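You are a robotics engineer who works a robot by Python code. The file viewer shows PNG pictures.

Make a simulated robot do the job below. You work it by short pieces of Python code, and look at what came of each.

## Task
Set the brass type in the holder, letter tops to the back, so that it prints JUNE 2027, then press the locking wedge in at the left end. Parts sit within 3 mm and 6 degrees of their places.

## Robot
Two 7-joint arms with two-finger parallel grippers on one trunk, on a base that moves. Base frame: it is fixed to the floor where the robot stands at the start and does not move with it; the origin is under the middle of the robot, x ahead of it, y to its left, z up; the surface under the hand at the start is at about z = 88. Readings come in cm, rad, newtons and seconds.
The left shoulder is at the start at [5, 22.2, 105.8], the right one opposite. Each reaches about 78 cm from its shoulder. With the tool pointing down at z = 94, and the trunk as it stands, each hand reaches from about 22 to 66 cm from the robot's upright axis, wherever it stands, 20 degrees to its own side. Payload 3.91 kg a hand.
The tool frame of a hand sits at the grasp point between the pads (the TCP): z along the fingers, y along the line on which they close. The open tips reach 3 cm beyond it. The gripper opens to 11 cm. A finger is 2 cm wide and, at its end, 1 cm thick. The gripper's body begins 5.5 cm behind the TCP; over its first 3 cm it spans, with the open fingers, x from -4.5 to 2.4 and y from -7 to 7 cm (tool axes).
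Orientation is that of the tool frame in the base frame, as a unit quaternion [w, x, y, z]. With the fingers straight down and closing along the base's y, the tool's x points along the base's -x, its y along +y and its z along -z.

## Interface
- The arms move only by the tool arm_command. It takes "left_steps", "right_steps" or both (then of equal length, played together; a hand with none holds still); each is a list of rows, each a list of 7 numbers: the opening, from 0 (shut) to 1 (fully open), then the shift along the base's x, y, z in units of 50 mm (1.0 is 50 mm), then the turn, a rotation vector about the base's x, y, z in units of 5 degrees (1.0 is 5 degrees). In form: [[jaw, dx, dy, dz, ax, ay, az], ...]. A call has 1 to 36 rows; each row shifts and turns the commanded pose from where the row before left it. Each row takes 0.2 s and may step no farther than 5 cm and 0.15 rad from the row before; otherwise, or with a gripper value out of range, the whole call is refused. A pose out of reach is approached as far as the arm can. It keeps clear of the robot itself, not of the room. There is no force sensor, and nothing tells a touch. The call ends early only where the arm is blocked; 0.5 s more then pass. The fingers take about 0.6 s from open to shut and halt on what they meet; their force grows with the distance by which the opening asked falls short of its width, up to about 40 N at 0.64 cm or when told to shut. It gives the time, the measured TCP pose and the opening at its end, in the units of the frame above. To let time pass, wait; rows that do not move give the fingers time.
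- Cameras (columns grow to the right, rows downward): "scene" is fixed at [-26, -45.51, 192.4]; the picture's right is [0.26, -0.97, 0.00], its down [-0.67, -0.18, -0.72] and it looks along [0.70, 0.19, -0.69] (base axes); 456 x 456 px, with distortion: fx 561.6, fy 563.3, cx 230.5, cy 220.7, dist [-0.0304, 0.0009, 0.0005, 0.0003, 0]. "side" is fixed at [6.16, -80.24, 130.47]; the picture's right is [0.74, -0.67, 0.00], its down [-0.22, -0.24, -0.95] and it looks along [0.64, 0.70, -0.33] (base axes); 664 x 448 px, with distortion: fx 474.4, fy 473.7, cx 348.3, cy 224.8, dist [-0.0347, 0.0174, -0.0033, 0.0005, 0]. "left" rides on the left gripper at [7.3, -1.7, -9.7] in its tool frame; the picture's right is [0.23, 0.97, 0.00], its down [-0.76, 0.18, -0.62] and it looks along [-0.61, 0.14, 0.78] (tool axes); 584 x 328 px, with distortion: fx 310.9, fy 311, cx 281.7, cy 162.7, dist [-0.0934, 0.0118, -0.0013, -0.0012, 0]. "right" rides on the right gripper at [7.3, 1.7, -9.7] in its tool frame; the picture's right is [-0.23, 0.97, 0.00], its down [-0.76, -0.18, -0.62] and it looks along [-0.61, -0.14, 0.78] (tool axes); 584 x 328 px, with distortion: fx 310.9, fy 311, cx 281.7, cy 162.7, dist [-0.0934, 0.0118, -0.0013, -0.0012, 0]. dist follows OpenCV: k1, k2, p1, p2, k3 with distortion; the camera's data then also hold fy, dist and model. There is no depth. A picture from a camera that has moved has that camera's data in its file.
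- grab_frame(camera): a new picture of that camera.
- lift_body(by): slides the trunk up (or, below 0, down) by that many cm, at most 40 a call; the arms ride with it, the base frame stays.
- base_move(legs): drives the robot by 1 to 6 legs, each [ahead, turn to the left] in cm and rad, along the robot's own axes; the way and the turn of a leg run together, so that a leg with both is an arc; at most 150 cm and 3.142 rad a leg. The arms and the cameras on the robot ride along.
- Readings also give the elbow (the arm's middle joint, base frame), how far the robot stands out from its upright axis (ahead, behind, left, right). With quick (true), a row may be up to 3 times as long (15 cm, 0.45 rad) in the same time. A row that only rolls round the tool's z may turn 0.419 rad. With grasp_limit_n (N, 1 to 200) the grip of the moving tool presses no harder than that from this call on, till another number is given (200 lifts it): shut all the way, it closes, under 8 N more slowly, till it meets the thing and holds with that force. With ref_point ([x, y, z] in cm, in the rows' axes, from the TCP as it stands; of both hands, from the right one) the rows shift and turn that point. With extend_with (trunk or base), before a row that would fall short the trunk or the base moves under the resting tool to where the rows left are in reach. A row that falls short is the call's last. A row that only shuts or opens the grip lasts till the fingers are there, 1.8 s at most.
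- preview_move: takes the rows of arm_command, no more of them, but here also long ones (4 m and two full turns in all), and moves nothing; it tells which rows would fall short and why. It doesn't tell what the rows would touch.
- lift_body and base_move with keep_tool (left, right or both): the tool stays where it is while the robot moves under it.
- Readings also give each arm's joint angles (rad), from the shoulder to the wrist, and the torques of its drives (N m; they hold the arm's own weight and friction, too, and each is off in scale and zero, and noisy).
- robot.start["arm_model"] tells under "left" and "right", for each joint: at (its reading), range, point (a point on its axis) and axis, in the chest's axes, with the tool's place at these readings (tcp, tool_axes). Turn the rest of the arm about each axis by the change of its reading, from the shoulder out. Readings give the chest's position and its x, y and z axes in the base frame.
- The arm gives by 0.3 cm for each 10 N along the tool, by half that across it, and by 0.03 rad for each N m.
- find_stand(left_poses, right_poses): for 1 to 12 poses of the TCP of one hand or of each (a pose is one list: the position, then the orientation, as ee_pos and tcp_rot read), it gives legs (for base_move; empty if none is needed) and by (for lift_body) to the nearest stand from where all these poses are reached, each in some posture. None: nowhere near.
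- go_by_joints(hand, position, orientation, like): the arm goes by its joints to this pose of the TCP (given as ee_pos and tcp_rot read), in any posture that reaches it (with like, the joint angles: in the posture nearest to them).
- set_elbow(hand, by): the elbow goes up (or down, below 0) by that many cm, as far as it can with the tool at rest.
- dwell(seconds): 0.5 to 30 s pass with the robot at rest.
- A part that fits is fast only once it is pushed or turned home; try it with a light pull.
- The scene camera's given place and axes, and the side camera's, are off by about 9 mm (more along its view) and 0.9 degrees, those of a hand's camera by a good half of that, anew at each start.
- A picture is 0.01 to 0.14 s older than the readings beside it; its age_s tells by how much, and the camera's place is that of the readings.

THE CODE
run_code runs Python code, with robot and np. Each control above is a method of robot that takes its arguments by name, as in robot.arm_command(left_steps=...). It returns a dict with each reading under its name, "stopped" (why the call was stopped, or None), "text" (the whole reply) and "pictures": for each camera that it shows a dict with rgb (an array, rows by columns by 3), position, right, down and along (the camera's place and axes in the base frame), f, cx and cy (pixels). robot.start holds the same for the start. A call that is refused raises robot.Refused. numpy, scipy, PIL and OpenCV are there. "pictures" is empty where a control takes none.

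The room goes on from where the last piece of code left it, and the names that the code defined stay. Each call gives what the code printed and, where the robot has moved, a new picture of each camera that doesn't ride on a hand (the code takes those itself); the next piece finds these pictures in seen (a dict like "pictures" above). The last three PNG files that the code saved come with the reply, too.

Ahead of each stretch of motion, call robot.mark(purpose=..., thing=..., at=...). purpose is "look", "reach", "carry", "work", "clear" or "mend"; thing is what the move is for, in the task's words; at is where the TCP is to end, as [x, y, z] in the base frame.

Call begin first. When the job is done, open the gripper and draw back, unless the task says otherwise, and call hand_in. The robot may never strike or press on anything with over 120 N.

Request:
begin()

```text
The code runs in /workdir/runs/start0.
time: 0.0
left_ee_pos: [32.56, 10.52, 112.75]
left_tcp_rot: [0.001, -0.001, 1.0, -0.002]
left_gripper_width: 11.01
left_joint angles: [2.274, 0.579, -1.508, 1.799, 2.269, -1.84, 1.342]
left_joint torques: [9.47, -0.67, 3.43, -2.36, 0.04, 0.08, -0.02]
left_elbow: [24.91, 36.86, 122.59]
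right_ee_pos: [31.16, -14.04, 106.18]
right_tcp_rot: [0.0, 0.0, 1.0, 0.0]
right_gripper_width: 11.02
right_joint angles: [1.796, 0.681, -1.091, 2.059, -1.084, 2.011, -1.607]
right_joint torques: [9.14, -1.25, 4.49, -3.25, -0.12, 0.07, 0.0]
right_elbow: [28.36, -39.2, 112.04]
trunk travel left (down, up): [-30.0, 18.2]
robot x, y, heading: [0.17, -0.03, -0.003]
stands out: [37.0, 29.3, 42.7, 46.5]
chest position: [0.04, 0.03, 105.76]
chest axes: [[1.0, 0.0, 0.0], [0.0, 1.0, 0.0], [0.0, 0.0, 1.0]]
at 0 s; pictures: scene, side
```

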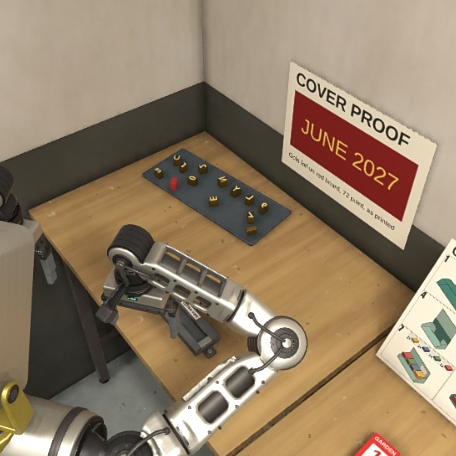

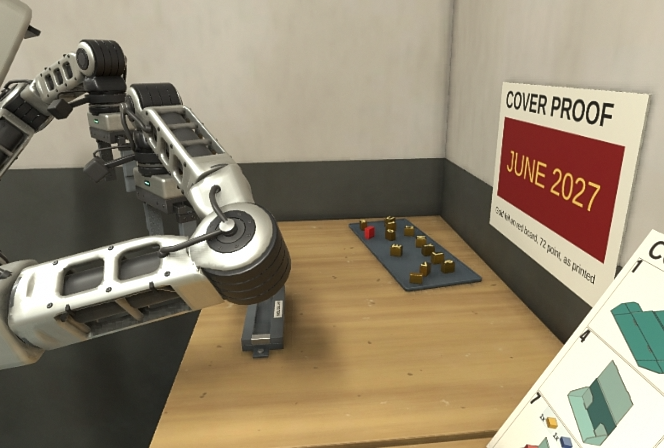

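```python
from PIL import Image
import cv2
print(robot.start.keys())
P={}
for c in ['scene','side','left','right']:
    r=robot.grab_frame(camera=c)
    p=r['pictures'][c]; P[c]=p
    print(c,{k:v for k,v in p.items() if k!='rgb'})
def save(img,name,s=1):
    im=Image.fromarray(img)
    if s!=1: im=im.resize((int(im.width*s),int(im.height*s)),Image.LANCZOS)
    im.save(name)
save(P['scene']['rgb'][120:380,80:340],'scene.png',4)
save(P['left']['rgb'],'left.png',2)
save(P['right']['rgb'],'right.png',2)
print(robot.start['arm_model'])
```

```text
dict_keys(['stopped', 'text', 'time', 'left_ee_pos', 'left_tcp_rot', 'left_gripper_width', 'left_joint angles', 'left_joint torques', 'left_elbow', 'right_ee_pos', 'right_tcp_rot', 'right_gripper_width', 'right_joint angles', 'right_joint torques', 'right_elbow', 'trunk travel left (down, up)', 'robot x, y, heading', 'stands out', 'chest position', 'chest axes', 'pictures', 'arm_model'])
scene {'position': array([-26.  , -45.51, 192.4 ]), 'right': array([ 0.2565, -0.9665,  0.    ]), 'down': array([-0.6687, -0.1775, -0.7221]), 'along': array([ 0.6979,  0.1852, -0.6918]), 'f': 561.6, 'cx': 230.5, 'cy': 220.7, 'fy': 563.3, 'dist': array([-0.0304,  0.0009,  0.0005,  0.0003,  0.    ]), 'model': 'radial', 'age_s': 0.099}
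side {'position': array([  6.16, -80.24, 130.47]), 'right': array([ 0.7395, -0.6732,  0.    ]), 'down': array([-0.219 , -0.2406, -0.9456]), 'along': array([ 0.6365,  0.6993, -0.3254]), 'f': 474.4, 'cx': 348.3, 'cy': 224.8, 'fy': 473.7, 'dist': array([-0.0347,  0.0174, -0.0033,  0.0005,  0.    ]), 'model': 'radial', 'age_s': 0.104}
left {'position': array([ 25.11,   9.  , 122.49]), 'right': array([-0.2286,  0.9735, -0.0031]), 'down': array([0.7606, 0.1805, 0.6236]), 'along': array([ 0.6076,  0.1402, -0.7818]), 'f': 310.9, 'cx': 281.7, 'cy': 162.7, 'fy': 311.0, 'dist': array([-0.0934,  0.0118, -0.0013, -0.0012,  0.    ]), 'model': 'radial', 'age_s': 0.125}
right {'position': array([ 23.93, -12.21, 116.  ]), 'right': array([0.2274, 0.9738, 0.0023]), 'down': array([ 0.7617, -0.1794,  0.6227]), 'along': array([ 0.6067, -0.1399, -0.7825]), 'f': 310.9, 'cx': 281.7, 'cy': 162.7, 'fy': 311.0, 'dist': array([-0.0934,  0.0118, -0.0013, -0.0012,  0.    ]), 'model': 'radial', 'age_s': 0.109}
{'left': {'at': [2.27469, 0.5791, -1.50727, 1.79943, 2.26823, -1.84028, 1.34129], 'range': [[-1.15192, 2.96706], [-0.40143, 2.56563], [-2.56563, 2.56563], [0.03491, 2.51327], [-2.86234, 2.86234], [-2.00713, 2.00713], [-3.00197, 3.00197]], 'point': [[5.0, 15.78, 0.0], [5.0, 22.22, 0.0], [10.7, 27.11, 4.84], [24.74, 36.84, 16.92], [28.19, 28.89, 20.64], [32.52, 10.53, 25.9], [32.52, 10.51, 20.4]], 'axis': [[0.0, -1.0, 0.0], [-0.6471, 0.0, 0.7624], [-0.6381, -0.5473, -0.5416], [0.6723, -0.0531, -0.7383], [-0.221, 0.9375, -0.2687], [-0.9733, -0.2294, 0.0], [-0.0006, 0.0025, 1.0]], 'slides': [False, False, False, False, False, False, False], 'tcp': [32.53, 10.48, 6.9], 'tool_axes': [[-1.0, -0.002, -0.0006], [-0.002, 1.0, -0.0025], [0.0006, -0.0025, -1.0]]}, 'right': {'at': [1.79594, 0.67998, -1.09118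, 2.05984, -1.0842, 2.00992, -1.60727], 'range': [[-1.15192, 2.96706], [-0.40143, 2.56563], [-2.56563, 2.56563], [0.03491, 2.51327], [-2.86234, 2.86234], [-2.00713, 2.00713], [-3.00197, 3.00197]], 'point': [[5.0, -15.78, 0.0], [5.0, -22.22, 0.0], [11.77, -27.84, 1.55], [28.44, -39.56, 6.32], [30.49, -31.68, 11.08], [31.14, -13.97, 19.42], [31.14, -13.97, 13.92]], 'axis': [[0.0, -1.0, 0.0], [0.2233, 0.0, -0.9747], [0.7579, -0.6288, 0.1737], [-0.481, -0.3588, 0.8], [0.0329, 0.9044, 0.4254], [-0.9993, 0.0364, 0.0], [0.0, 0.0003, -1.0]], 'slides': [False, False, False, False, False, False, False], 'tcp': [31.14, -13.97, 0.42], 'tool_axes': [[-1.0, -0.0001, 0.0], [-0.0001, 1.0, 0.0003], [0.0, 0.0003, -1.0]]}}
at 0 s; pictures: scene.png, left.png, right.png
```

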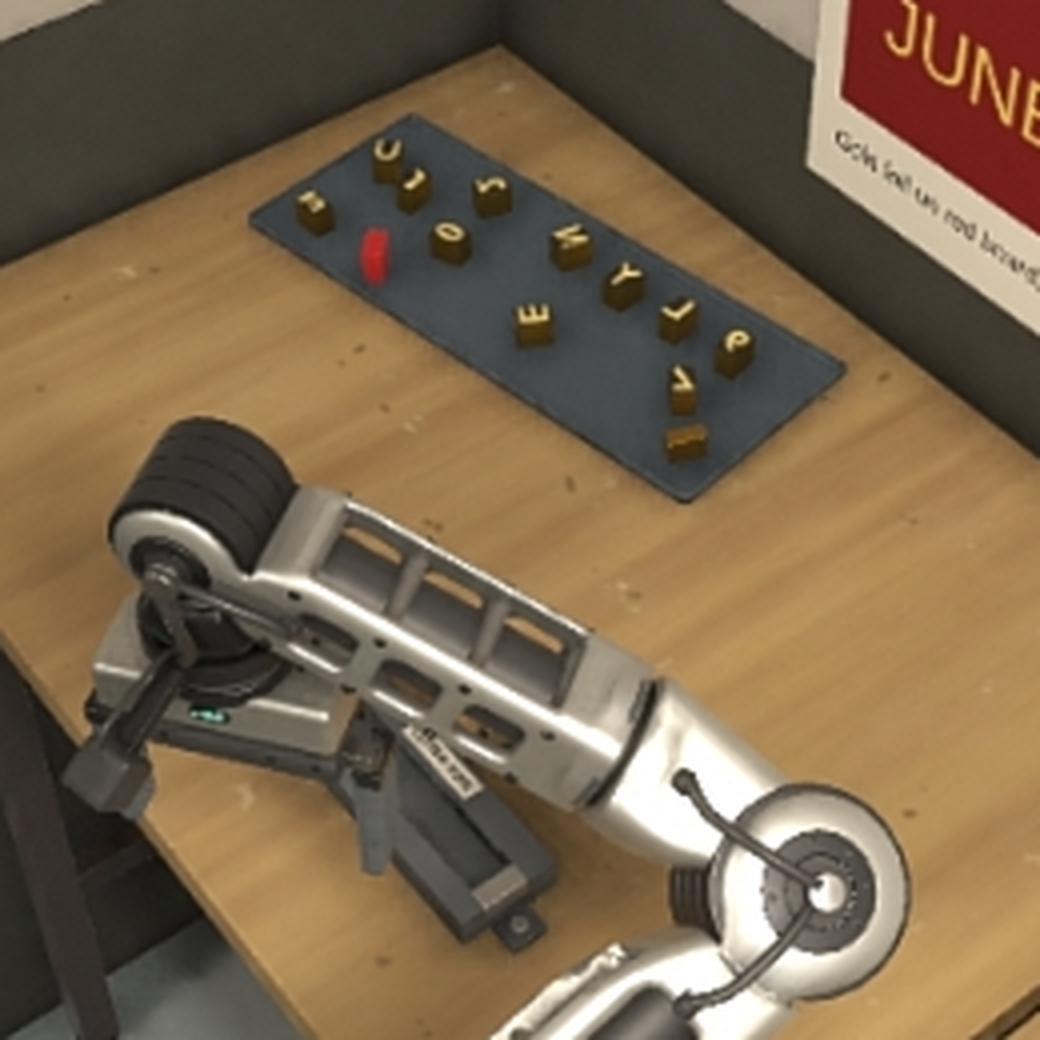

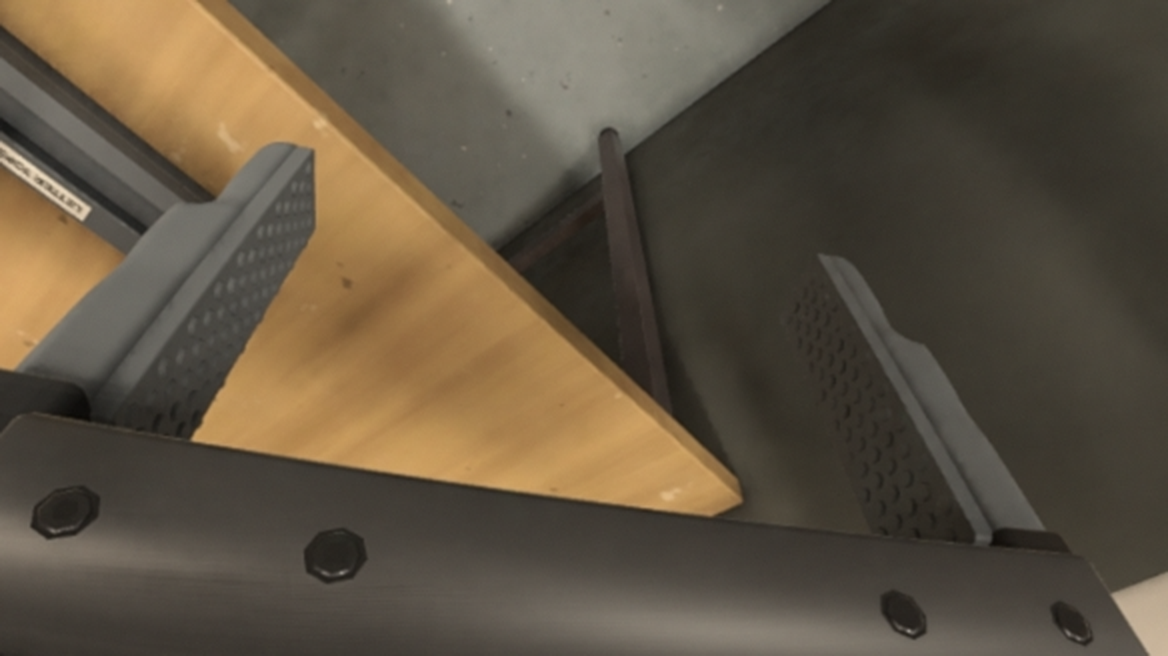

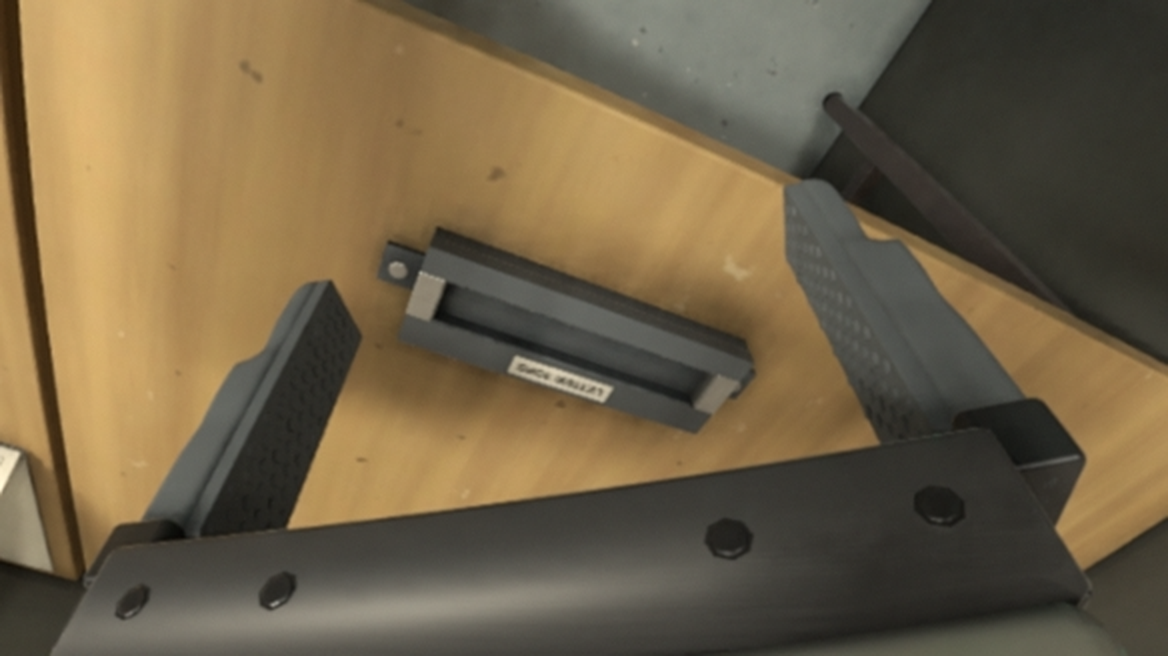

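```python
from scipy.spatial.transform import Rotation as Rot
def K(p): return np.array([[p['f'],0,p['cx']],[0,p['fy'],p['cy']],[0,0,1.]])
def Rm(p): return np.array([p['right'],p['down'],p['along']],float)
def proj(p,X):
    X=np.asarray(X,float); sh=X.shape[:-1]
    c=(X.reshape(-1,3)-p['position'])@Rm(p).T
    x=c[:,0]/c[:,2]; y=c[:,1]/c[:,2]
    k1,k2,p1,p2,k3=p['dist']; r2=x*x+y*y
    d=1+k1*r2+k2*r2*r2+k3*r2**3
    xd=x*d+2*p1*x*y+p2*(r2+2*x*x); yd=y*d+p1*(r2+2*y*y)+2*p2*x*y
    uv=np.stack([xd*p['f']+p['cx'],yd*p['fy']+p['cy']],-1)
    uv[(c[:,2]<=0)|(r2>2.5)]=-1000
    return uv.reshape(*sh,2)
def ray(p,uv):
    n=cv2.undistortPointsIter(np.array(uv,float).reshape(-1,1,2),K(p),np.array(p['dist'],float),None,None,(cv2.TERM_CRITERIA_COUNT|cv2.TERM_CRITERIA_EPS,50,1e-9)).reshape(-1,2)
    d=np.c_[n,np.ones(len(n))]@Rm(p)
    return d/np.linalg.norm(d,axis=1,keepdims=True)
def onz(p,uv,z):
    d=ray(p,uv); t=(z-p['position'][2])/d[:,2]
    return p['position']+d*t[:,None]
def tri(obs):
    A=np.zeros((3,3));b=np.zeros(3)
    for p,uv in obs:
        d=ray(p,uv)[0]; M=np.eye(3)-np.outer(d,d); A+=M; b+=M@p['position']
    X=np.linalg.solve(A,b)
    return X,[np.round(proj(p,X)-uv,1) for p,uv in obs]
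def ortho(p,c,z,w,h,s=40,ang=0,grid=1,name=None):
    # top view; up in the picture = direction ang (rad) from base x, right = -y
    f=np.array([np.cos(ang),np.sin(ang)]); rt=np.array([np.sin(ang),-np.cos(ang)])
    W=int(w*s);H=int(h*s)
    u,v=np.meshgrid((np.arange(W)-W/2)/s,(H/2-np.arange(H))/s)
    XY=np.array(c)[:2]+u[...,None]*rt+v[...,None]*f
    X=np.dstack([XY,np.full(u.shape,z)])
    uv=proj(p,X).astype(np.float32)
    im=cv2.remap(p['rgb'],uv[...,0],uv[...,1],cv2.INTER_CUBIC)
    if grid:
        im=im.copy()
        for i in np.arange(-int(w/2/grid),int(w/2/grid)+1)*grid:
            for j in np.arange(-int(h/2/grid),int(h/2/grid)+1)*grid:
                cv2.circle(im,(int(W/2+i*s),int(H/2-j*s)),2 if (i==0 or j==0) else 1,(0,255,255),-1)
            cv2.putText(im,'%g'%i,(int(W/2+i*s)-6,12),0,0.4,(255,255,0),1)
        for j in np.arange(-int(h/2/grid),int(h/2/grid)+1)*grid:
            cv2.putText(im,'%g'%j,(2,int(H/2-j*s)+4),0,0.4,(255,255,0),1)
    if name: save(im,name)
    return im
ortho(P['scene'],[55,-5],88,70,70,14,grid=5,name='o1.png')
ortho(P['side'],[55,-5],88,70,70,14,grid=5,name='o2.png')
save(P['side']['rgb'][190:380,220:500],'side.png',4)
```

```text
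at 0 s; pictures: o1.png, o2.png, side.png
```

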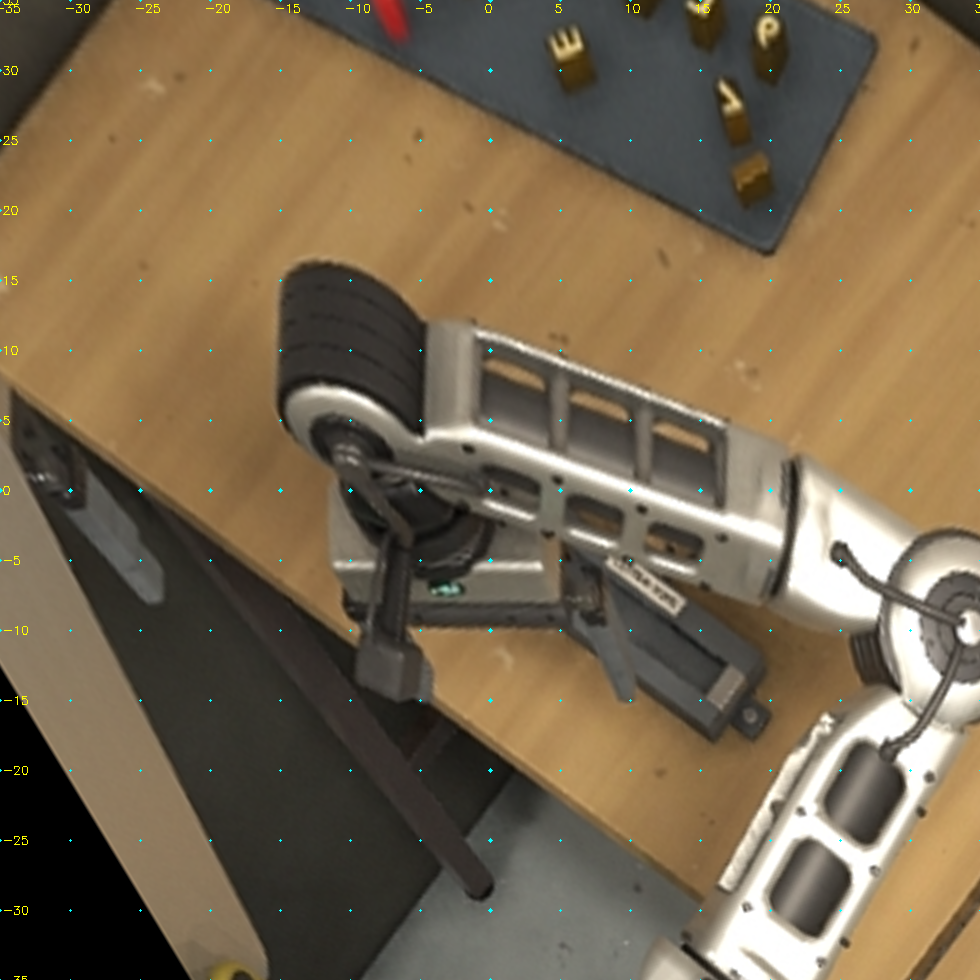

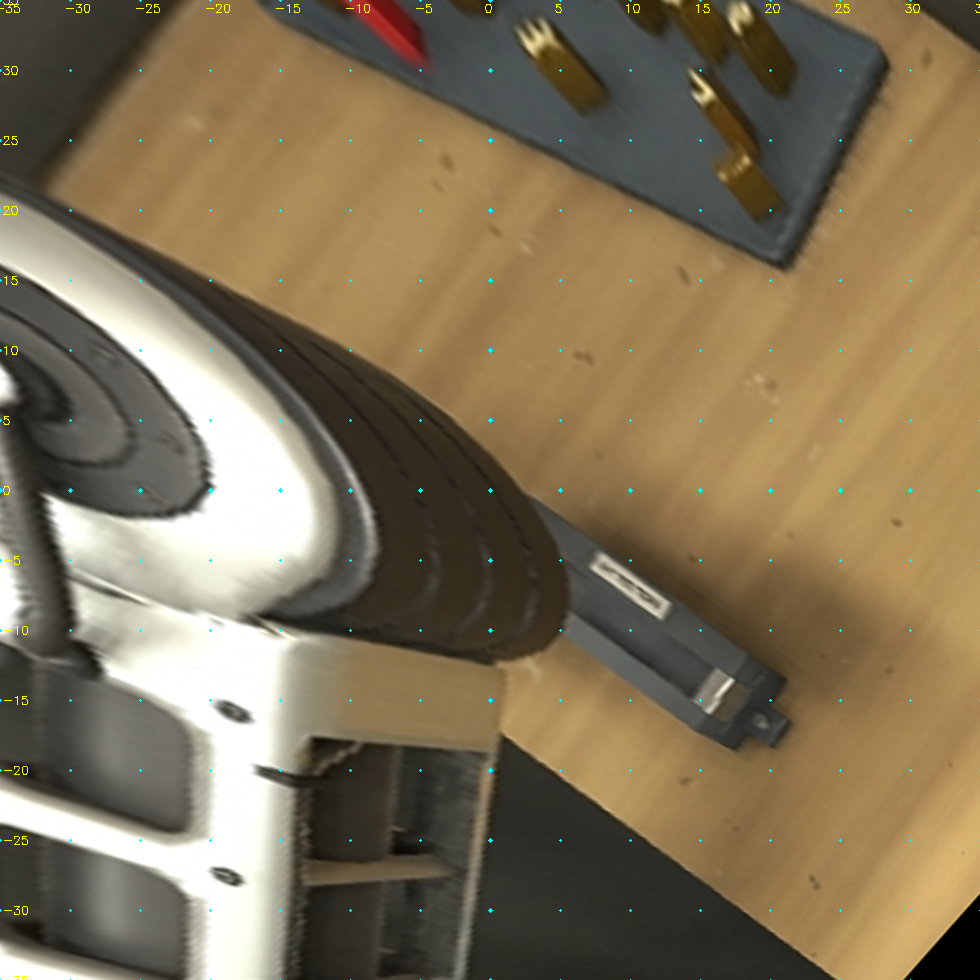

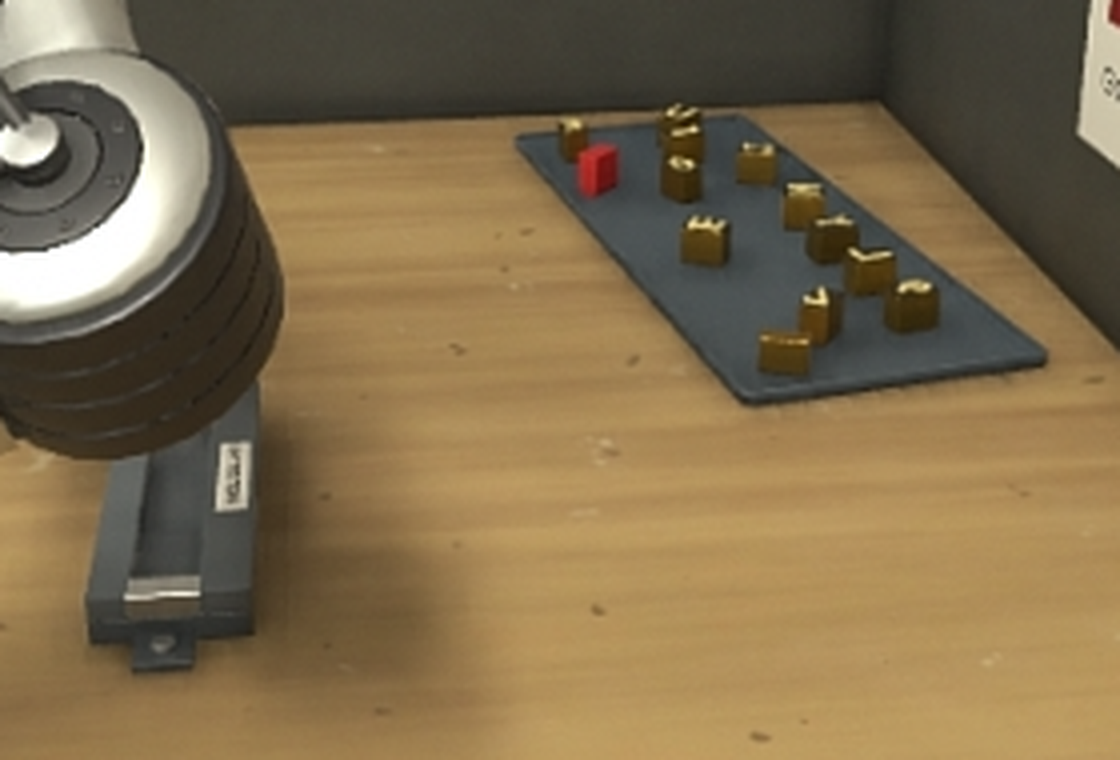

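```python
ortho(P['scene'],[88,-10],91,50,36,24,ang=np.radians(-25),grid=2,name='o1.png')
ortho(P['right'],[44,-15],90,26,16,44,ang=np.radians(-36),grid=1,name='o2.png')
ortho(P['scene'],[55,-15],88,130,130,8,grid=10,name='o3.png')
```

```text
at 0 s; pictures: o1.png, o2.png, o3.png
```

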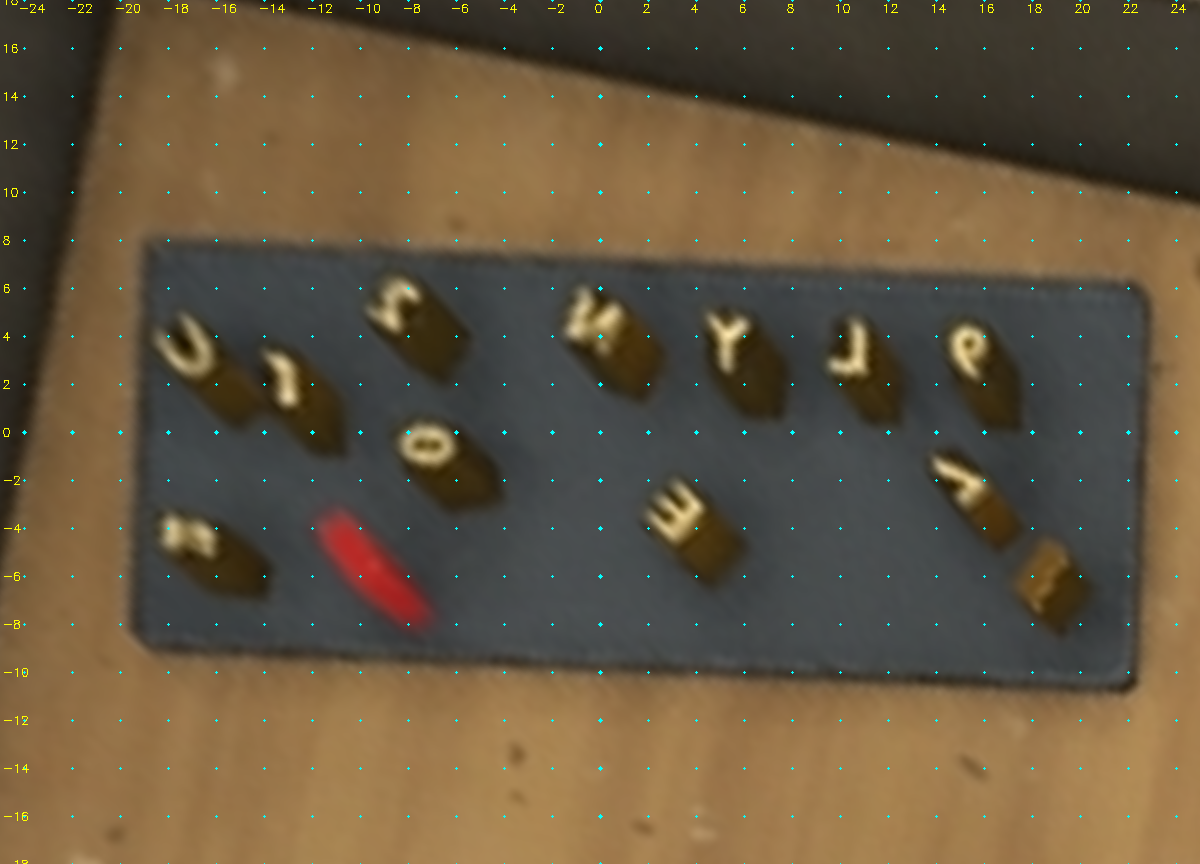

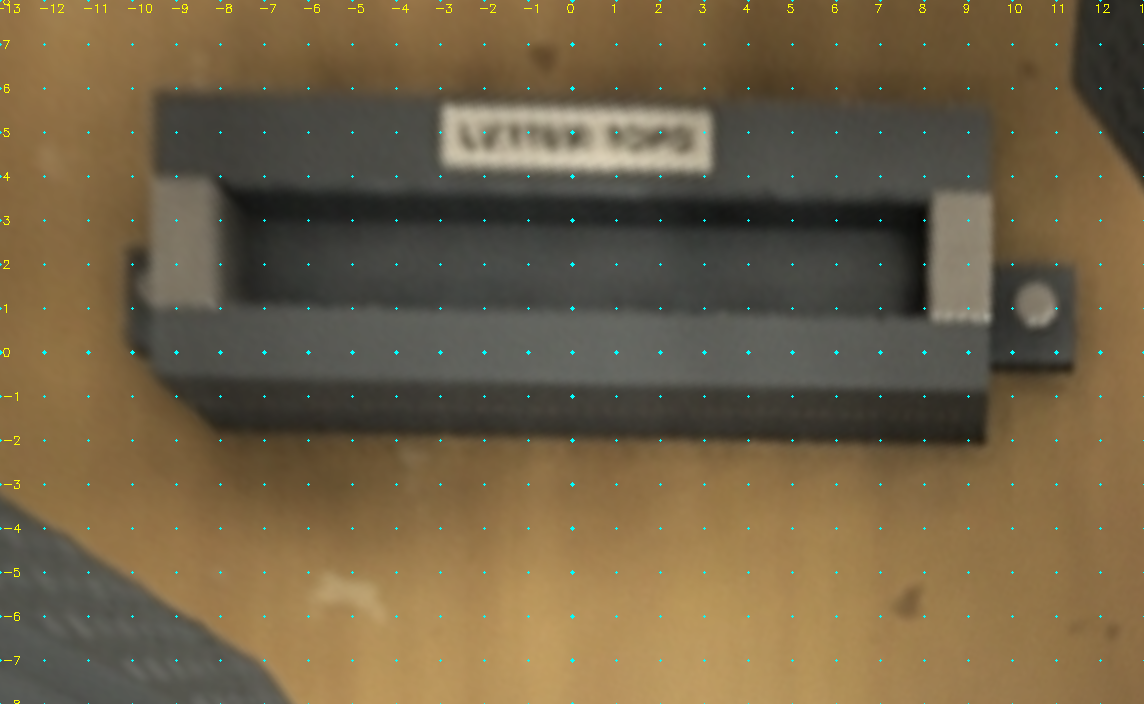

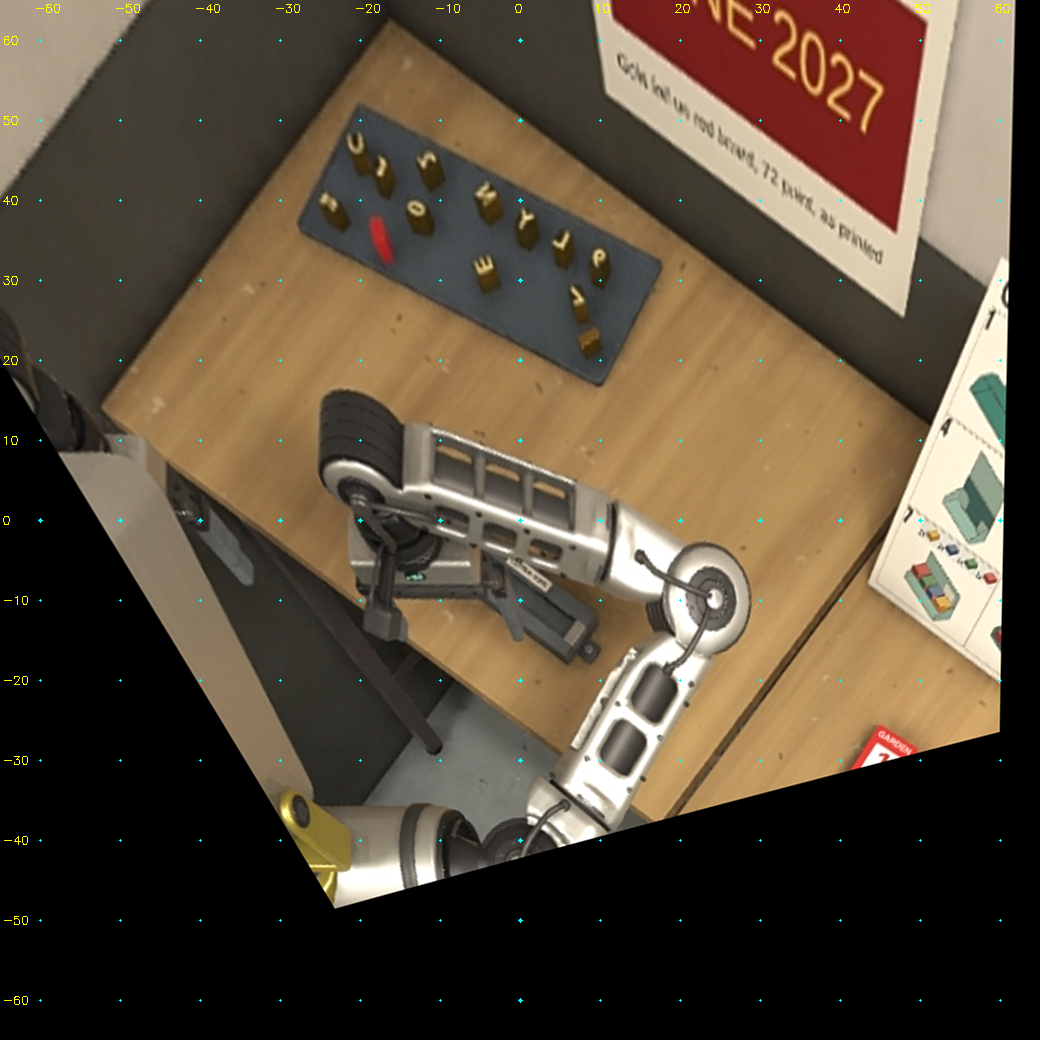

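```python
np.set_printoptions(precision=2,suppress=True,linewidth=150)
L=P['left'];R=P['right'];S=P['scene'];D=P['side']
e=np.r_[onz(L,np.array([[200,0],[500,285],[742,501]])/2,88),onz(R,np.array([[370,5],[780,182],[1160,375]])/2,88)]
print('edge',e)
a=np.polyfit(e[:,1],e[:,0],1); th=-np.arctan(a[0]); print(np.degrees(th))
n=np.array([np.cos(th),np.sin(th)]); l=np.array([-np.sin(th),np.cos(th)])
def T(X): X=np.atleast_2d(X); return np.c_[X[:,:2]@n,X[:,:2]@l]
print(T(e))
print('wall-floor L',T(onz(L,np.array([[830,0],[640,145],[520,235]])/2,0)))
print('leg foot L',T(onz(L,np.array([[610,132]])/2,0)))
print('wall-floor R',T(onz(R,np.array([[932,0],[865,100],[815,170]])/2,0)))
print('leg foot R',T(onz(R,np.array([[830,98]])/2,0)))
print('scene foot',T(onz(S,[[104,380],[62,395],[112,358]],0)))
print('table corners scene',T(onz(S,[[205,131],[29,212],[212,454],[400,313]],88)))
print('floor seen L',T(onz(L,np.array([[240,0],[500,0],[800,0]])/2,0)))
print('floor seen R',T(onz(R,np.array([[420,0],[700,0],[900,0]])/2,0)))
print('floor seen S',T(onz(S,[[30,400],[130,440],[150,400]],0)))
print('floor seen D',T(onz(D,[[0,440],[150,440]],0)))
pc={'U':(-17.3,3.6),'J':(-13.2,2.3),'2a':(-17.1,-4.3),'2b':(-8.5,5.3),'0':(-7.2,-.5),'N':(-.3,4.6),'E':(3.1,-3.3),'Y':(5.3,3.8),'L':(10.4,3.5),'6':(15.3,3.5),'7':(15,-2),'sp':(18.5,-6.3),'W':(-10.2,-5.2)}
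an=np.radians(-25); f_=np.array([np.cos(an),np.sin(an)]); r_=np.array([np.sin(an),-np.cos(an)])
pos0={k:np.array([88,-10])+u*r_+v*f_ for k,(u,v) in pc.items()}
for k,v in pos0.items(): print(k,v,T(v))
# side-camera tops
for k,uv in {'E':(706,222),'7':(820,296),'6':(913,287),'0':(682,164),'N':(804,190),'2a':(573,124)}.items():
    print(k,tri([(S,proj(S,np.r_[pos0[k],91])),(D,np.array([220+uv[0]/4-.375,190+uv[1]/4-.375]))]))
save(P['scene']['rgb'][140:456,0:230],'scene.png',3)
```

```text
edge [[ 35.17  -8.21  88.  ]
 [ 49.51  10.22  88.  ]
 [ 68.51  36.24  88.  ]
 [ 27.17 -21.18  88.  ]
 [ 39.29  -4.74  88.  ]
 [ 59.34  21.65  88.  ]]
-36.347157585524066
[[33.2  14.23]
 [33.82 37.58]
 [33.7  69.79]
 [34.43 -0.96]
 [34.46 19.47]
 [34.96 52.61]]
wall-floor L [[-8.16 69.93]
 [35.68 70.3 ]
 [69.07 70.  ]]
leg foot L [[38.71 64.13]]
wall-floor R [[18.55 71.96]
 [38.32 72.27]
 [54.25 72.07]]
leg foot R [[40.91 65.78]]
scene foot [[38.87 66.24]
 [23.32 70.56]
 [46.23 72.81]]
table corners scene [[ 94.02  70.54]
 [ 33.38  70.19]
 [ 31.93 -14.28]
 [ 85.52 -15.42]]
floor seen L [[74.27 -0.64]
 [38.43 31.54]
 [-3.74 66.44]]
floor seen R [[55.3  -9.78]
 [36.31 34.46]
 [21.16 66.65]]
floor seen S [[12.96 76.16]
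 [34.17 39.66]
 [48.12 48.2 ]]
floor seen D [[-60.41  86.71]
 [ -5.56  81.89]]
U [98.57  4.16] [[76.93 61.77]]
J [95.66  0.99] [[76.46 57.5 ]]
2a [91.33  7.32] [[69.23 60.02]]
2b [96.4  -4.54] [[80.33 53.48]]
0 [90.59 -3.26] [[74.9  51.06]]
N [ 92.3  -11.67] [[81.26 45.3 ]]
E [ 83.7  -11.41] [[74.18 40.41]]
Y [ 89.2  -16.41] [[81.57 39.65]]
L [ 86.78 -20.9 ] [[82.28 34.59]]
6 [ 84.71 -25.35] [[83.25 29.79]]
7 [ 79.85 -22.75] [[77.8 29. ]]
sp [ 74.47 -24.1 ] [[74.27 24.72]]
W [87.6   1.44] [[69.7  53.08]]
E (array([ 84.76, -10.93,  89.71]), [array([-0.5,  0.7]), array([ 0.8, -0.6])])
7 (array([ 81.03, -22.41,  89.69]), [array([-0.3,  0.4]), array([ 0.5, -0.4])])
6 (array([ 85.87, -25.  ,  89.67]), [array([-0.5,  0.6]), array([ 0.8, -0.6])])
0 (array([91.8 , -2.58, 89.51]), [array([-0.7,  1. ]), array([ 1.1, -0.8])])
N (array([ 93.58, -11.12,  89.57]), [array([-0.6,  0.8]), array([ 0.9, -0.7])])
2a (array([92.47,  8.14, 89.49]), [array([-0.8,  1.2]), array([ 1.2, -1. ])])
at 0 s; pictures: scene.png
```

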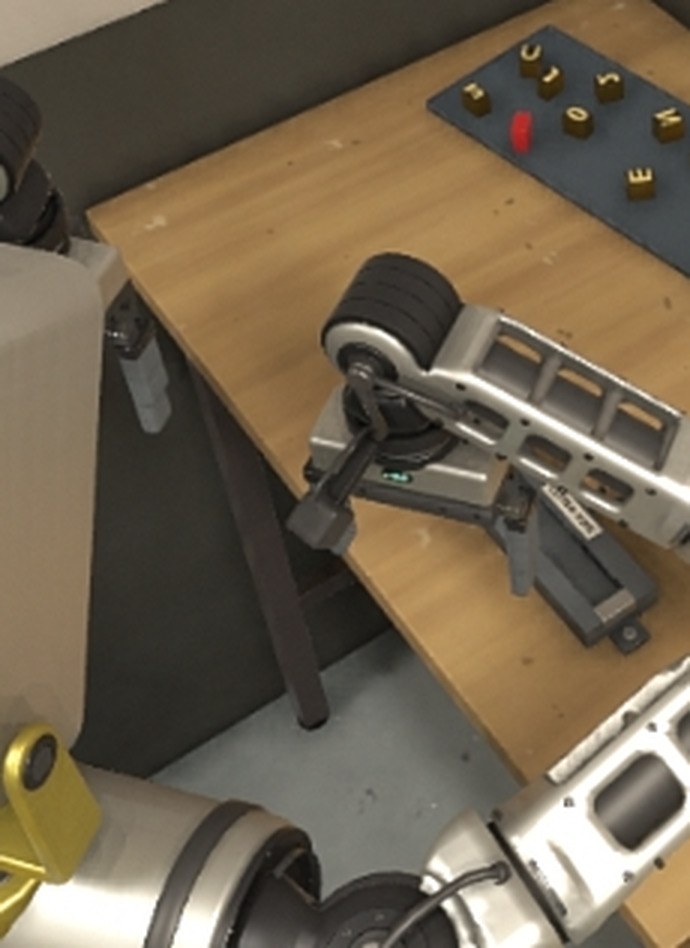

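```python
def Rdown(yaw):
    # tool pointing down; yaw=0: tool x = -base x (camera on the -x side, looking towards +x)
    return Rot.from_euler('z',yaw)*Rot.from_quat([0,1,0,0])
def wxyz(r): q=r.as_quat(); return [float(q[3]),float(q[0]),float(q[1]),float(q[2])]
def fromq(q): return Rot.from_quat([q[1],q[2],q[3],q[0]])
def B(d,la): return d*n+la*l
poses=[[*map(float,pos0[k]),93]+wxyz(Rdown(th+np.radians(40))) for k in ['U','2b','N','sp','7']]
poses+=[[*map(float,B(45,la)),93]+wxyz(Rdown(th+np.radians(90))) for la in (9,23)]
for kw in ('left_poses','right_poses'):
    r=robot.find_stand(**{kw:poses}); print(r['text'])
r=robot.find_stand(left_poses=poses[:3]+poses[5:],right_poses=poses[3:]); print(r['text'])
```

```text
legs: [[0.0, 0.38], [40.39, 0.0], [0.0, -1.951]]
by: -10.0
legs: [[0.0, 0.38], [40.39, 0.0], [0.0, 0.667]]
by: -10.0
legs: None
by: None
at 0 s; pictures: scene, side
```

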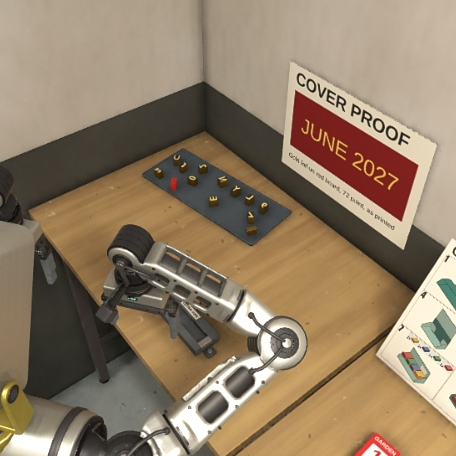

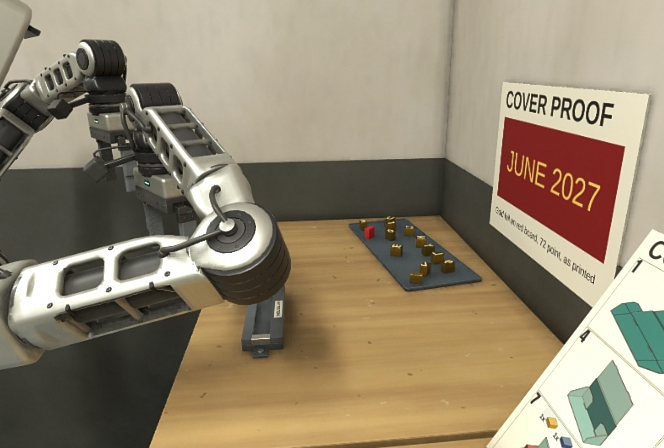

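```python
from scipy.optimize import least_squares
AM=robot.start['arm_model']
def rodr(a,t):
    Kx=np.array([[0,-a[2],a[1]],[a[2],0,-a[0]],[-a[1],a[0],0]]); return np.eye(3)+np.sin(t)*Kx+(1-np.cos(t))*Kx@Kx
def fk(h,q):
    m=AM[h]; Rr=np.eye(3); t=np.zeros(3); pts=[];axs=[]
    for i in range(7):
        p=np.array(m['point'][i]); a=np.array(m['axis'][i]); a=a/np.linalg.norm(a)
        pts.append(Rr@p+t); axs.append(Rr@a)
        Ri=rodr(a,q[i]-m['at'][i]); t=Rr@(p-Ri@p)+t; Rr=Rr@Ri
    return Rr@np.array(m['tcp'])+t, Rr@np.array(m['tool_axes']).T, np.array(pts),np.array(axs)
def ik(h,p,Rt,q0,w=0.02,it=80):
    rg=np.array(AM[h]['range']); q=np.array(q0,float)
    for _ in range(it):
        x,Rr,pts,axs=fk(h,q)
        e=np.r_[(p-x)/30,Rot.from_matrix(Rt@Rr.T).as_rotvec()]
        if np.abs(e).max()<1e-4: break
        J=np.r_[np.cross(axs,x-pts).T/30,axs.T]
        W=np.ones(7)
        for k in range(3):
            Jw=J*W
            dq=W*(Jw.T@np.linalg.solve(Jw@Jw.T+1e-3*np.eye(6),e))
            bad=((q+dq<rg[:,0]+w)&(dq<0))|((q+dq>rg[:,1]-w)&(dq>0))
            if not bad.any(): break
            W[bad]=0.02
        dq*=min(1,0.3/np.abs(dq).max())
        q=np.clip(q+dq,rg[:,0]+w,rg[:,1]-w)
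    return q,np.linalg.norm(p-x),np.linalg.norm(e[3:]),pts
qL=np.array(AM['left']['at'])
# max wrist reach
for q4 in (0.035,0.3,0.5,0.7,0.9):
    q=qL.copy();q[3]=q4; x,Rr,pts,_=fk('left',q); print(q4,np.linalg.norm(pts[5]-pts[1]))
def test(d,la,hd,zc,items):
    c=np.r_[B(d,la),zc]; H=th+np.radians(hd); Rz=rodr([0,0,1],H)
    q=qL.copy()
    for nm,p,yaw in items:
        q,e1,e2,pts=ik('left',Rz.T@(np.array(p)-c),Rz.T@Rdown(th+np.radians(yaw)).as_matrix(),q)
        el=Rz@pts[3]+c
        print(nm,yaw,q,'err %.1f %.2f'%(e1,e2),'elbow',T(el)[0],round(el[2]))
items=[(k,np.r_[pos0[k],93],30) for k in ['J','U','2b','N','7','sp']]+[('h',np.r_[B(45,la),93],y) for la,y in ((23,0),(9,0),(9,90),(9,0),(9,-90))]
for st in [(14,20,-25,110),(12,26,-40,110),(14,26,-40,108)]:
    print(st); test(*st,items)
```

```text
0.035 58.620512851066984
0.3 58.50049394930825
0.5 57.730237606593505
0.7 56.38332496685104
0.9 54.473226146013495
(14, 20, -25, 110)
J 30 [ 2.04  1.32 -2.15  1.08  1.73 -1.52  0.68] err 0.0 0.00 elbow [47.73 60.1 ] 113
U 30 [ 2.01  1.3  -2.16  0.9   1.76 -1.52  0.52] err 0.0 0.00 elbow [48.15 59.72] 113
2b 30 [ 1.93  1.12 -2.14  0.88  1.85 -1.48  0.67] err 0.0 0.00 elbow [51.61 55.68] 114
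N 30 [ 1.9   1.   -2.13  0.95  1.88 -1.45  0.85] err 0.0 0.00 elbow [53.47 52.66] 115
7 30 [ 1.91  0.79 -2.1   1.19  1.9  -1.4   1.27] err 0.0 0.00 elbow [55.65 47.01] 116
sp 30 [ 1.93  0.76 -2.1   1.35  1.89 -1.37  1.45] err 0.0 0.00 elbow [55.7  46.22] 117
h 0 [ 2.16  0.83 -2.09  2.48  1.77 -1.23  1.95] err 0.0 0.00 elbow [53.28 49.11] 121
h 0 [ 2.04  0.33 -1.95  2.05  1.88 -1.19  2.01] err 0.0 0.00 elbow [54.85 34.14] 122
h 90 [ 2.59 -0.11 -2.49  2.05  2.72 -0.62  2.97] err 0.0 0.00 elbow [41.15 26.91] 134
h 0 [ 2.36  0.14 -2.27  2.05  2.21 -0.85  1.81] err 0.0 0.00 elbow [48.85 31.15] 130
h -90 [ 2.14  0.28 -2.05  2.05  1.96 -1.08  0.4 ] err 0.0 0.00 elbow [53.39 33.46] 125
(12, 26, -40, 110)
J 30 [ 2.16  1.69 -1.99  1.26  1.45 -1.71  0.8 ] err 0.0 0.00 elbow [48.42 63.29] 108
U 30 [ 2.17  1.7  -1.97  1.12  1.42 -1.71  0.65] err 0.0 0.00 elbow [48.35 63.35] 108
2b 30 [ 2.12  1.49 -2.12  1.1   1.61 -1.59  0.82] err 0.0 0.00 elbow [52.18 59.84] 111
N 30 [ 2.06  1.34 -2.15  1.14  1.71 -1.52  0.99] err 0.0 0.00 elbow [54.66 56.48] 113
7 30 [ 1.98  1.07 -2.13  1.31  1.81 -1.44  1.39] err 0.0 0.00 elbow [57.8  49.56] 115
sp 30 [ 1.99  1.02 -2.12  1.44  1.81 -1.42  1.56] err 0.0 0.00 elbow [58.08 48.31] 116
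h 0 [ 2.17  0.98 -2.11  2.49  1.75 -1.3   2.09] err 0.0 0.00 elbow [57.22 48.13] 119
h 0 [ 2.03  0.5  -2.    2.03  1.86 -1.23  2.1 ] err 0.0 0.00 elbow [57.07 33.58] 121
h 90 [ 2.55  0.03 -2.55  1.98  2.72 -0.73  2.98] err 3.2 0.13 elbow [43.73 28.06] 134
h 0 [ 2.37  0.27 -2.39  2.03  2.2  -0.87  1.89] err 0.0 0.00 elbow [50.66 31.04] 130
h -90 [ 2.17  0.42 -2.16  2.03  1.97 -1.08  0.47] err 0.0 0.00 elbow [55.05 32.84] 125
(14, 26, -40, 108)
J 30 [ 2.02  1.75 -1.78  1.37  1.45 -1.78  0.84] err 0.0 0.00 elbow [49.02 64.32] 106
U 30 [ 2.02  1.76 -1.76  1.24  1.4  -1.79  0.69] err 0.0 0.00 elbow [48.79 64.46] 106
2b 30 [ 2.01  1.57 -1.86  1.22  1.52 -1.7   0.87] err 0.0 0.00 elbow [52.79 61.31] 108
N 30 [ 1.97  1.42 -1.9   1.26  1.61 -1.64  1.06] err 0.0 0.00 elbow [55.52 58.2 ] 110
7 30 [ 1.9   1.14 -1.91  1.41  1.71 -1.56  1.47] err 0.0 0.00 elbow [59.38 51.23] 112
sp 30 [ 1.9   1.09 -1.9   1.53  1.72 -1.54  1.64] err 0.0 0.00 elbow [59.88 49.75] 112
h 0 [ 2.05  0.97 -1.88  2.49  1.82 -1.42  2.17] err 0.7 0.01 elbow [59.91 47.1 ] 116
h 0 [ 1.96  0.5  -1.84  2.06  1.84 -1.35  2.18] err 0.0 0.00 elbow [59.57 33.27] 118
h 90 [ 2.67 -0.05 -2.55  2.04  2.84 -0.71  2.98] err 2.5 0.08 elbow [41.96 28.21] 134
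h 0 [ 2.45  0.22 -2.37  2.06  2.3  -0.86  1.89] err 0.0 0.00 elbow [50.65 31.11] 130
h -90 [ 2.23  0.4  -2.12  2.06  2.03 -1.1   0.51] err 0.0 0.00 elbow [56.04 32.67] 124
at 0 s; pictures: none, as the robot has not moved
```

```python
def ik_el(h,p,Rt,q0,zel):
    rg=np.array(AM[h]['range'])
    def f(q):
        x,Rr,pts,_=fk(h,q)
        return np.r_[(p-x),30*Rot.from_matrix(Rt@Rr.T).as_rotvec(),0.05*(pts[3][2]-zel)]
    s=least_squares(f,np.clip(q0,rg[:,0]+.03,rg[:,1]-.03),bounds=(rg[:,0]+.02,rg[:,1]-.02))
    return s.x,np.linalg.norm(s.fun[:6]),fk(h,s.x)[2]
x,Rr,pts,_=fk('left',qL)
for dz in (0,5,8,10,12):
    q,e_,pts=ik_el('left',x,Rr,qL,16.9+dz); print(dz,q,round(e_,2),pts[3],np.hypot(*pts[3][:2]))
def test2(d,la,hd,zc,items,zs=(5,12,20)):
    c=np.r_[B(d,la),zc]; H=th+np.radians(hd); Rz=rodr([0,0,1],H)
    for nm,p,yaw in items:
        for z in zs:
            q,e1,pts=ik_el('left',Rz.T@(np.array(p)-c),Rz.T@Rdown(th+np.radians(yaw)).as_matrix(),np.array([2.1,1,-2.1,1.3,1.8,-1.4,np.radians(yaw)+.5]),z)
            el=Rz@pts[3]+c
            print(nm,yaw,q,'err %.1f'%e1,'elbow',T(el)[0],round(el[2]))
items=[(k,np.r_[pos0[k],93],0) for k in ['U','2a','W','2b']]+[('h',np.r_[B(45,la),93],-90) for la in (23.5,9)]
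test2(12.7,22.7,-28,108,items)
```

```text
0 [ 2.27  0.58 -1.51  1.8   2.27 -1.84  1.34] 0.0 [24.76 36.84 16.9 ] 44.38520907576813
5 [ 2.57  0.55 -1.88  1.8   2.44 -1.65  1.15] 0.0 [19.74 36.11 21.9 ] 41.14969192585534
8 [ 2.76  0.47 -2.12  1.8   2.57 -1.54  1.01] 0.0 [16.14 34.28 24.9 ] 37.89402990195105
10 [ 2.89  0.39 -2.29  1.8   2.7  -1.47  0.87] 0.0 [13.32 32.06 26.9 ] 34.72010609781453
12 [ 2.95  0.33 -2.38  1.8   2.76 -1.44  0.8 ] 0.0 [11.94 30.69 27.75] 32.92972338233948
U 0 [ 2.28  1.29 -2.46  0.93  1.84 -1.52  0.04] err 0.0 elbow [48.08 61.02] 113
U 0 [ 2.32  1.27 -2.55  0.93  1.88 -1.5   0.03] err 0.0 elbow [48.12 60.85] 114
U 0 [ 2.32  1.27 -2.55  0.93  1.88 -1.5   0.03] err 0.0 elbow [48.13 60.84] 114
2a 0 [ 0.43  1.76 -0.51  1.45  1.75 -1.52  0.28] err 0.0 elbow [41.02 66.11] 113
2a 0 [ 0.02  2.01 -0.44  1.45  2.08 -1.26  0.18] err 0.0 elbow [41.68 63.34] 120
2a 0 [-0.39  2.43 -0.67  1.45  2.84 -0.94 -0.25] err 0.0 elbow [45.71 53.48] 127
W 0 [ 2.65  1.54 -2.55  1.57  1.6  -1.67  0.5 ] err 0.0 elbow [43.63 65.07] 109
W 0 [ 2.65  1.54 -2.55  1.56  1.6  -1.67  0.5 ] err 0.0 elbow [43.65 65.06] 109
W 0 [ 2.64  1.54 -2.55  1.56  1.6  -1.67  0.5 ] err 0.1 elbow [43.68 65.04] 109
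2b 0 [ 2.01  1.13 -2.2   0.89  1.86 -1.52  0.18] err 0.0 elbow [51.66 56.8 ] 113
2b 0 [ 2.16  1.05 -2.55  0.89  2.07 -1.42  0.14] err 0.0 elbow [51.74 55.8 ] 115
2b 0 [ 2.16  1.05 -2.55  0.89  2.07 -1.42  0.14] err 0.0 elbow [51.74 55.8 ] 115
h -90 [ 1.84  0.91 -1.67  2.42  1.76 -1.52  0.42] err 0.0 elbow [54.97 50.58] 113
h -90 [ 2.21  0.83 -2.07  2.42  1.86 -1.27  0.36] err 0.0 elbow [52.91 50.09] 120
h -90 [ 2.56  0.62 -2.44  2.42  2.04 -0.95  0.22] err 0.0 elbow [48.43 47.29] 128
h -90 [ 1.75  0.4  -1.62  1.97  1.73 -1.52  0.48] err 0.0 elbow [56.6  35.42] 113
h -90 [ 2.03  0.35 -1.9   1.97  1.92 -1.27  0.41] err 0.0 elbow [54.42 35.1 ] 120
h -90 [ 2.35  0.17 -2.24  1.97  2.25 -0.94  0.21] err 0.0 elbow [48.48 32.78] 128
at 0 s; pictures: none, as the robot has not moved
```

```python
def show(r,h='left'):
    print('t',r['time'],'stopped',r['stopped'],'pos',r[h+'_ee_pos'],'T',T(np.array(r[h+'_ee_pos']))[0],'rot',r[h+'_tcp_rot'],'w',r[h+'_gripper_width'])
    print('  q',r[h+'_joint angles'],'elbow',T(np.array(r[h+'_elbow']))[0],r[h+'_elbow'][2],'base',r['robot x, y, heading'],'chest',r['chest position'])
c=B(11.7,20.7); Hf=th+np.radians(-35)
d=c-np.array([0.04,0.0]); a0=np.arctan2(d[1],d[0])
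Rz=rodr([0,0,1],Hf); endp=np.r_[c,0]+Rz@np.array([32.56,10.52,112.75])
print(c,a0,Hf,endp)
robot.mark(purpose='reach',thing='brass type on the mat',at=[float(v) for v in endp])
r=robot.set_elbow(hand='left',by=7); show(r); print(r['stands out'])
el=np.array(r['left_elbow']); print(np.hypot(el[0],el[1]))
if np.hypot(el[0],el[1])<40.5:
    r=robot.base_move(legs=[[0,float(a0)],[float(np.linalg.norm(d)),0],[0,float(Hf-a0)]]); print(r['text']); show(r)
```

```text
[21.69  9.74] 0.42265747355545724 -1.2452428118066425 [ 42.07 -17.75 112.75]
t 1.2 stopped None pos [32.56, 10.51, 112.77] T [20.   27.76] rot [0.001, -0.001, 1.0, -0.002] w 11.01
  q [2.69, 0.508, -2.028, 1.799, 2.517, -1.585, 1.065] elbow [-6.78 38.29] 129.77 base [0.17, -0.03, -0.003] chest [0.01, 0.02, 105.77]
[37.1, 29.3, 41.9, 46.5]
38.88563359391229
time: 8.1
left_ee_pos: [42.41, -17.44, 112.74]
left_tcp_rot: [-0.001, 0.578, 0.816, 0.0]
left_gripper_width: 11.01
left_joint angles: [2.686, 0.51, -2.023, 1.801, 2.515, -1.587, 1.07]
left_joint torques: [8.33, -0.29, 2.55, -3.38, 0.02, 0.08, -0.02]
left_elbow: [60.78, 5.01, 129.64]
right_ee_pos: [18.82, -24.2, 106.26]
right_tcp_rot: [0.0, 0.579, 0.816, 0.0]
right_gripper_width: 11.02
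right_joint angles: [1.794, 0.681, -1.091, 2.059, -1.086, 2.011, -1.607]
right_joint torques: [9.03, -1.64, 4.48, -3.22, -0.1, 0.07, -0.01]
right_elbow: [-6.34, -30.04, 112.02]
trunk travel left (down, up): [-30.0, 18.2]
robot x, y, heading: [21.79, 10.22, -1.236]
stands out: [37.1, 29.3, 41.9, 46.5]
chest position: [21.75, 9.95, 106.0]
chest axes: [[0.3309, -0.9437, 0.0], [0.9437, 0.3309, 0.0002], [-0.0002, 0.0, 1.0]]
t 8.1 stopped None pos [42.41, -17.44, 112.74] T [44.5  11.09] rot [-0.001, 0.578, 0.816, 0.0] w 11.01
  q [2.686, 0.51, -2.023, 1.801, 2.515, -1.587, 1.07] elbow [45.99 40.06] 129.64 base [21.79, 10.22, -1.236] chest [21.75, 9.95, 106.0]
at 8 s; pictures: scene, side
```

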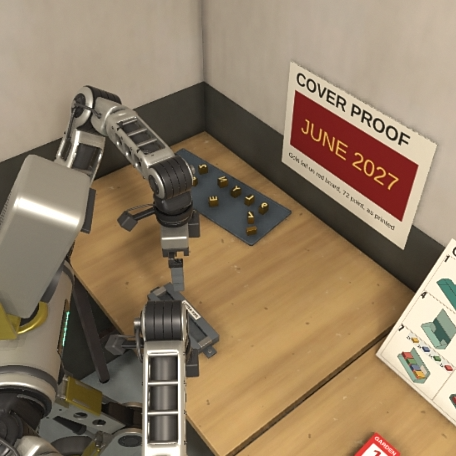

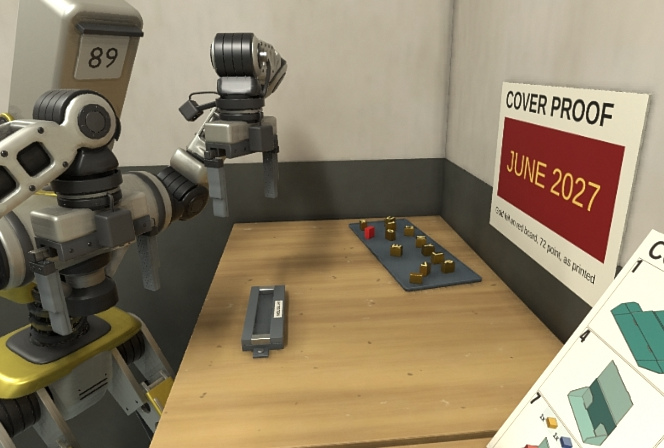

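```python
LOG=[]
def snap(name=None,cam='left',s=2):
    r=robot.grab_frame(camera=cam); p=dict(r['pictures'][cam])
    p['tcp']=np.array(r[cam+'_ee_pos']) if cam in('left','right') else None
    if cam in('left','right'):
        p['quat']=r[cam+'_tcp_rot']; p['w']=r[cam+'_gripper_width']; p['q']=r[cam+'_joint angles']
    p['cam']=cam; LOG.append(p); print('snap',len(LOG)-1,cam,p['tcp'])
    if name: save(p['rgb'],name,s)
    return p
p0=snap('left.png'); pr=snap('right.png','right')
ortho(p0,B(46.5,14),90,26,14,44,ang=th,name='o1.png')
```

```text
Traceback (most recent call last):
  File "code9", line 11, in <module>
    p0=snap('left.png'); pr=snap('right.png','right')
  File "code9", line 5, in snap
    p['tcp']=np.array(r[cam+'_ee_pos']) if cam in('left','right') else None
                      ~^^^^^^^^^^^^^^^
KeyError: 'left_ee_pos'
at 8 s; pictures: none, as the robot has not moved
```

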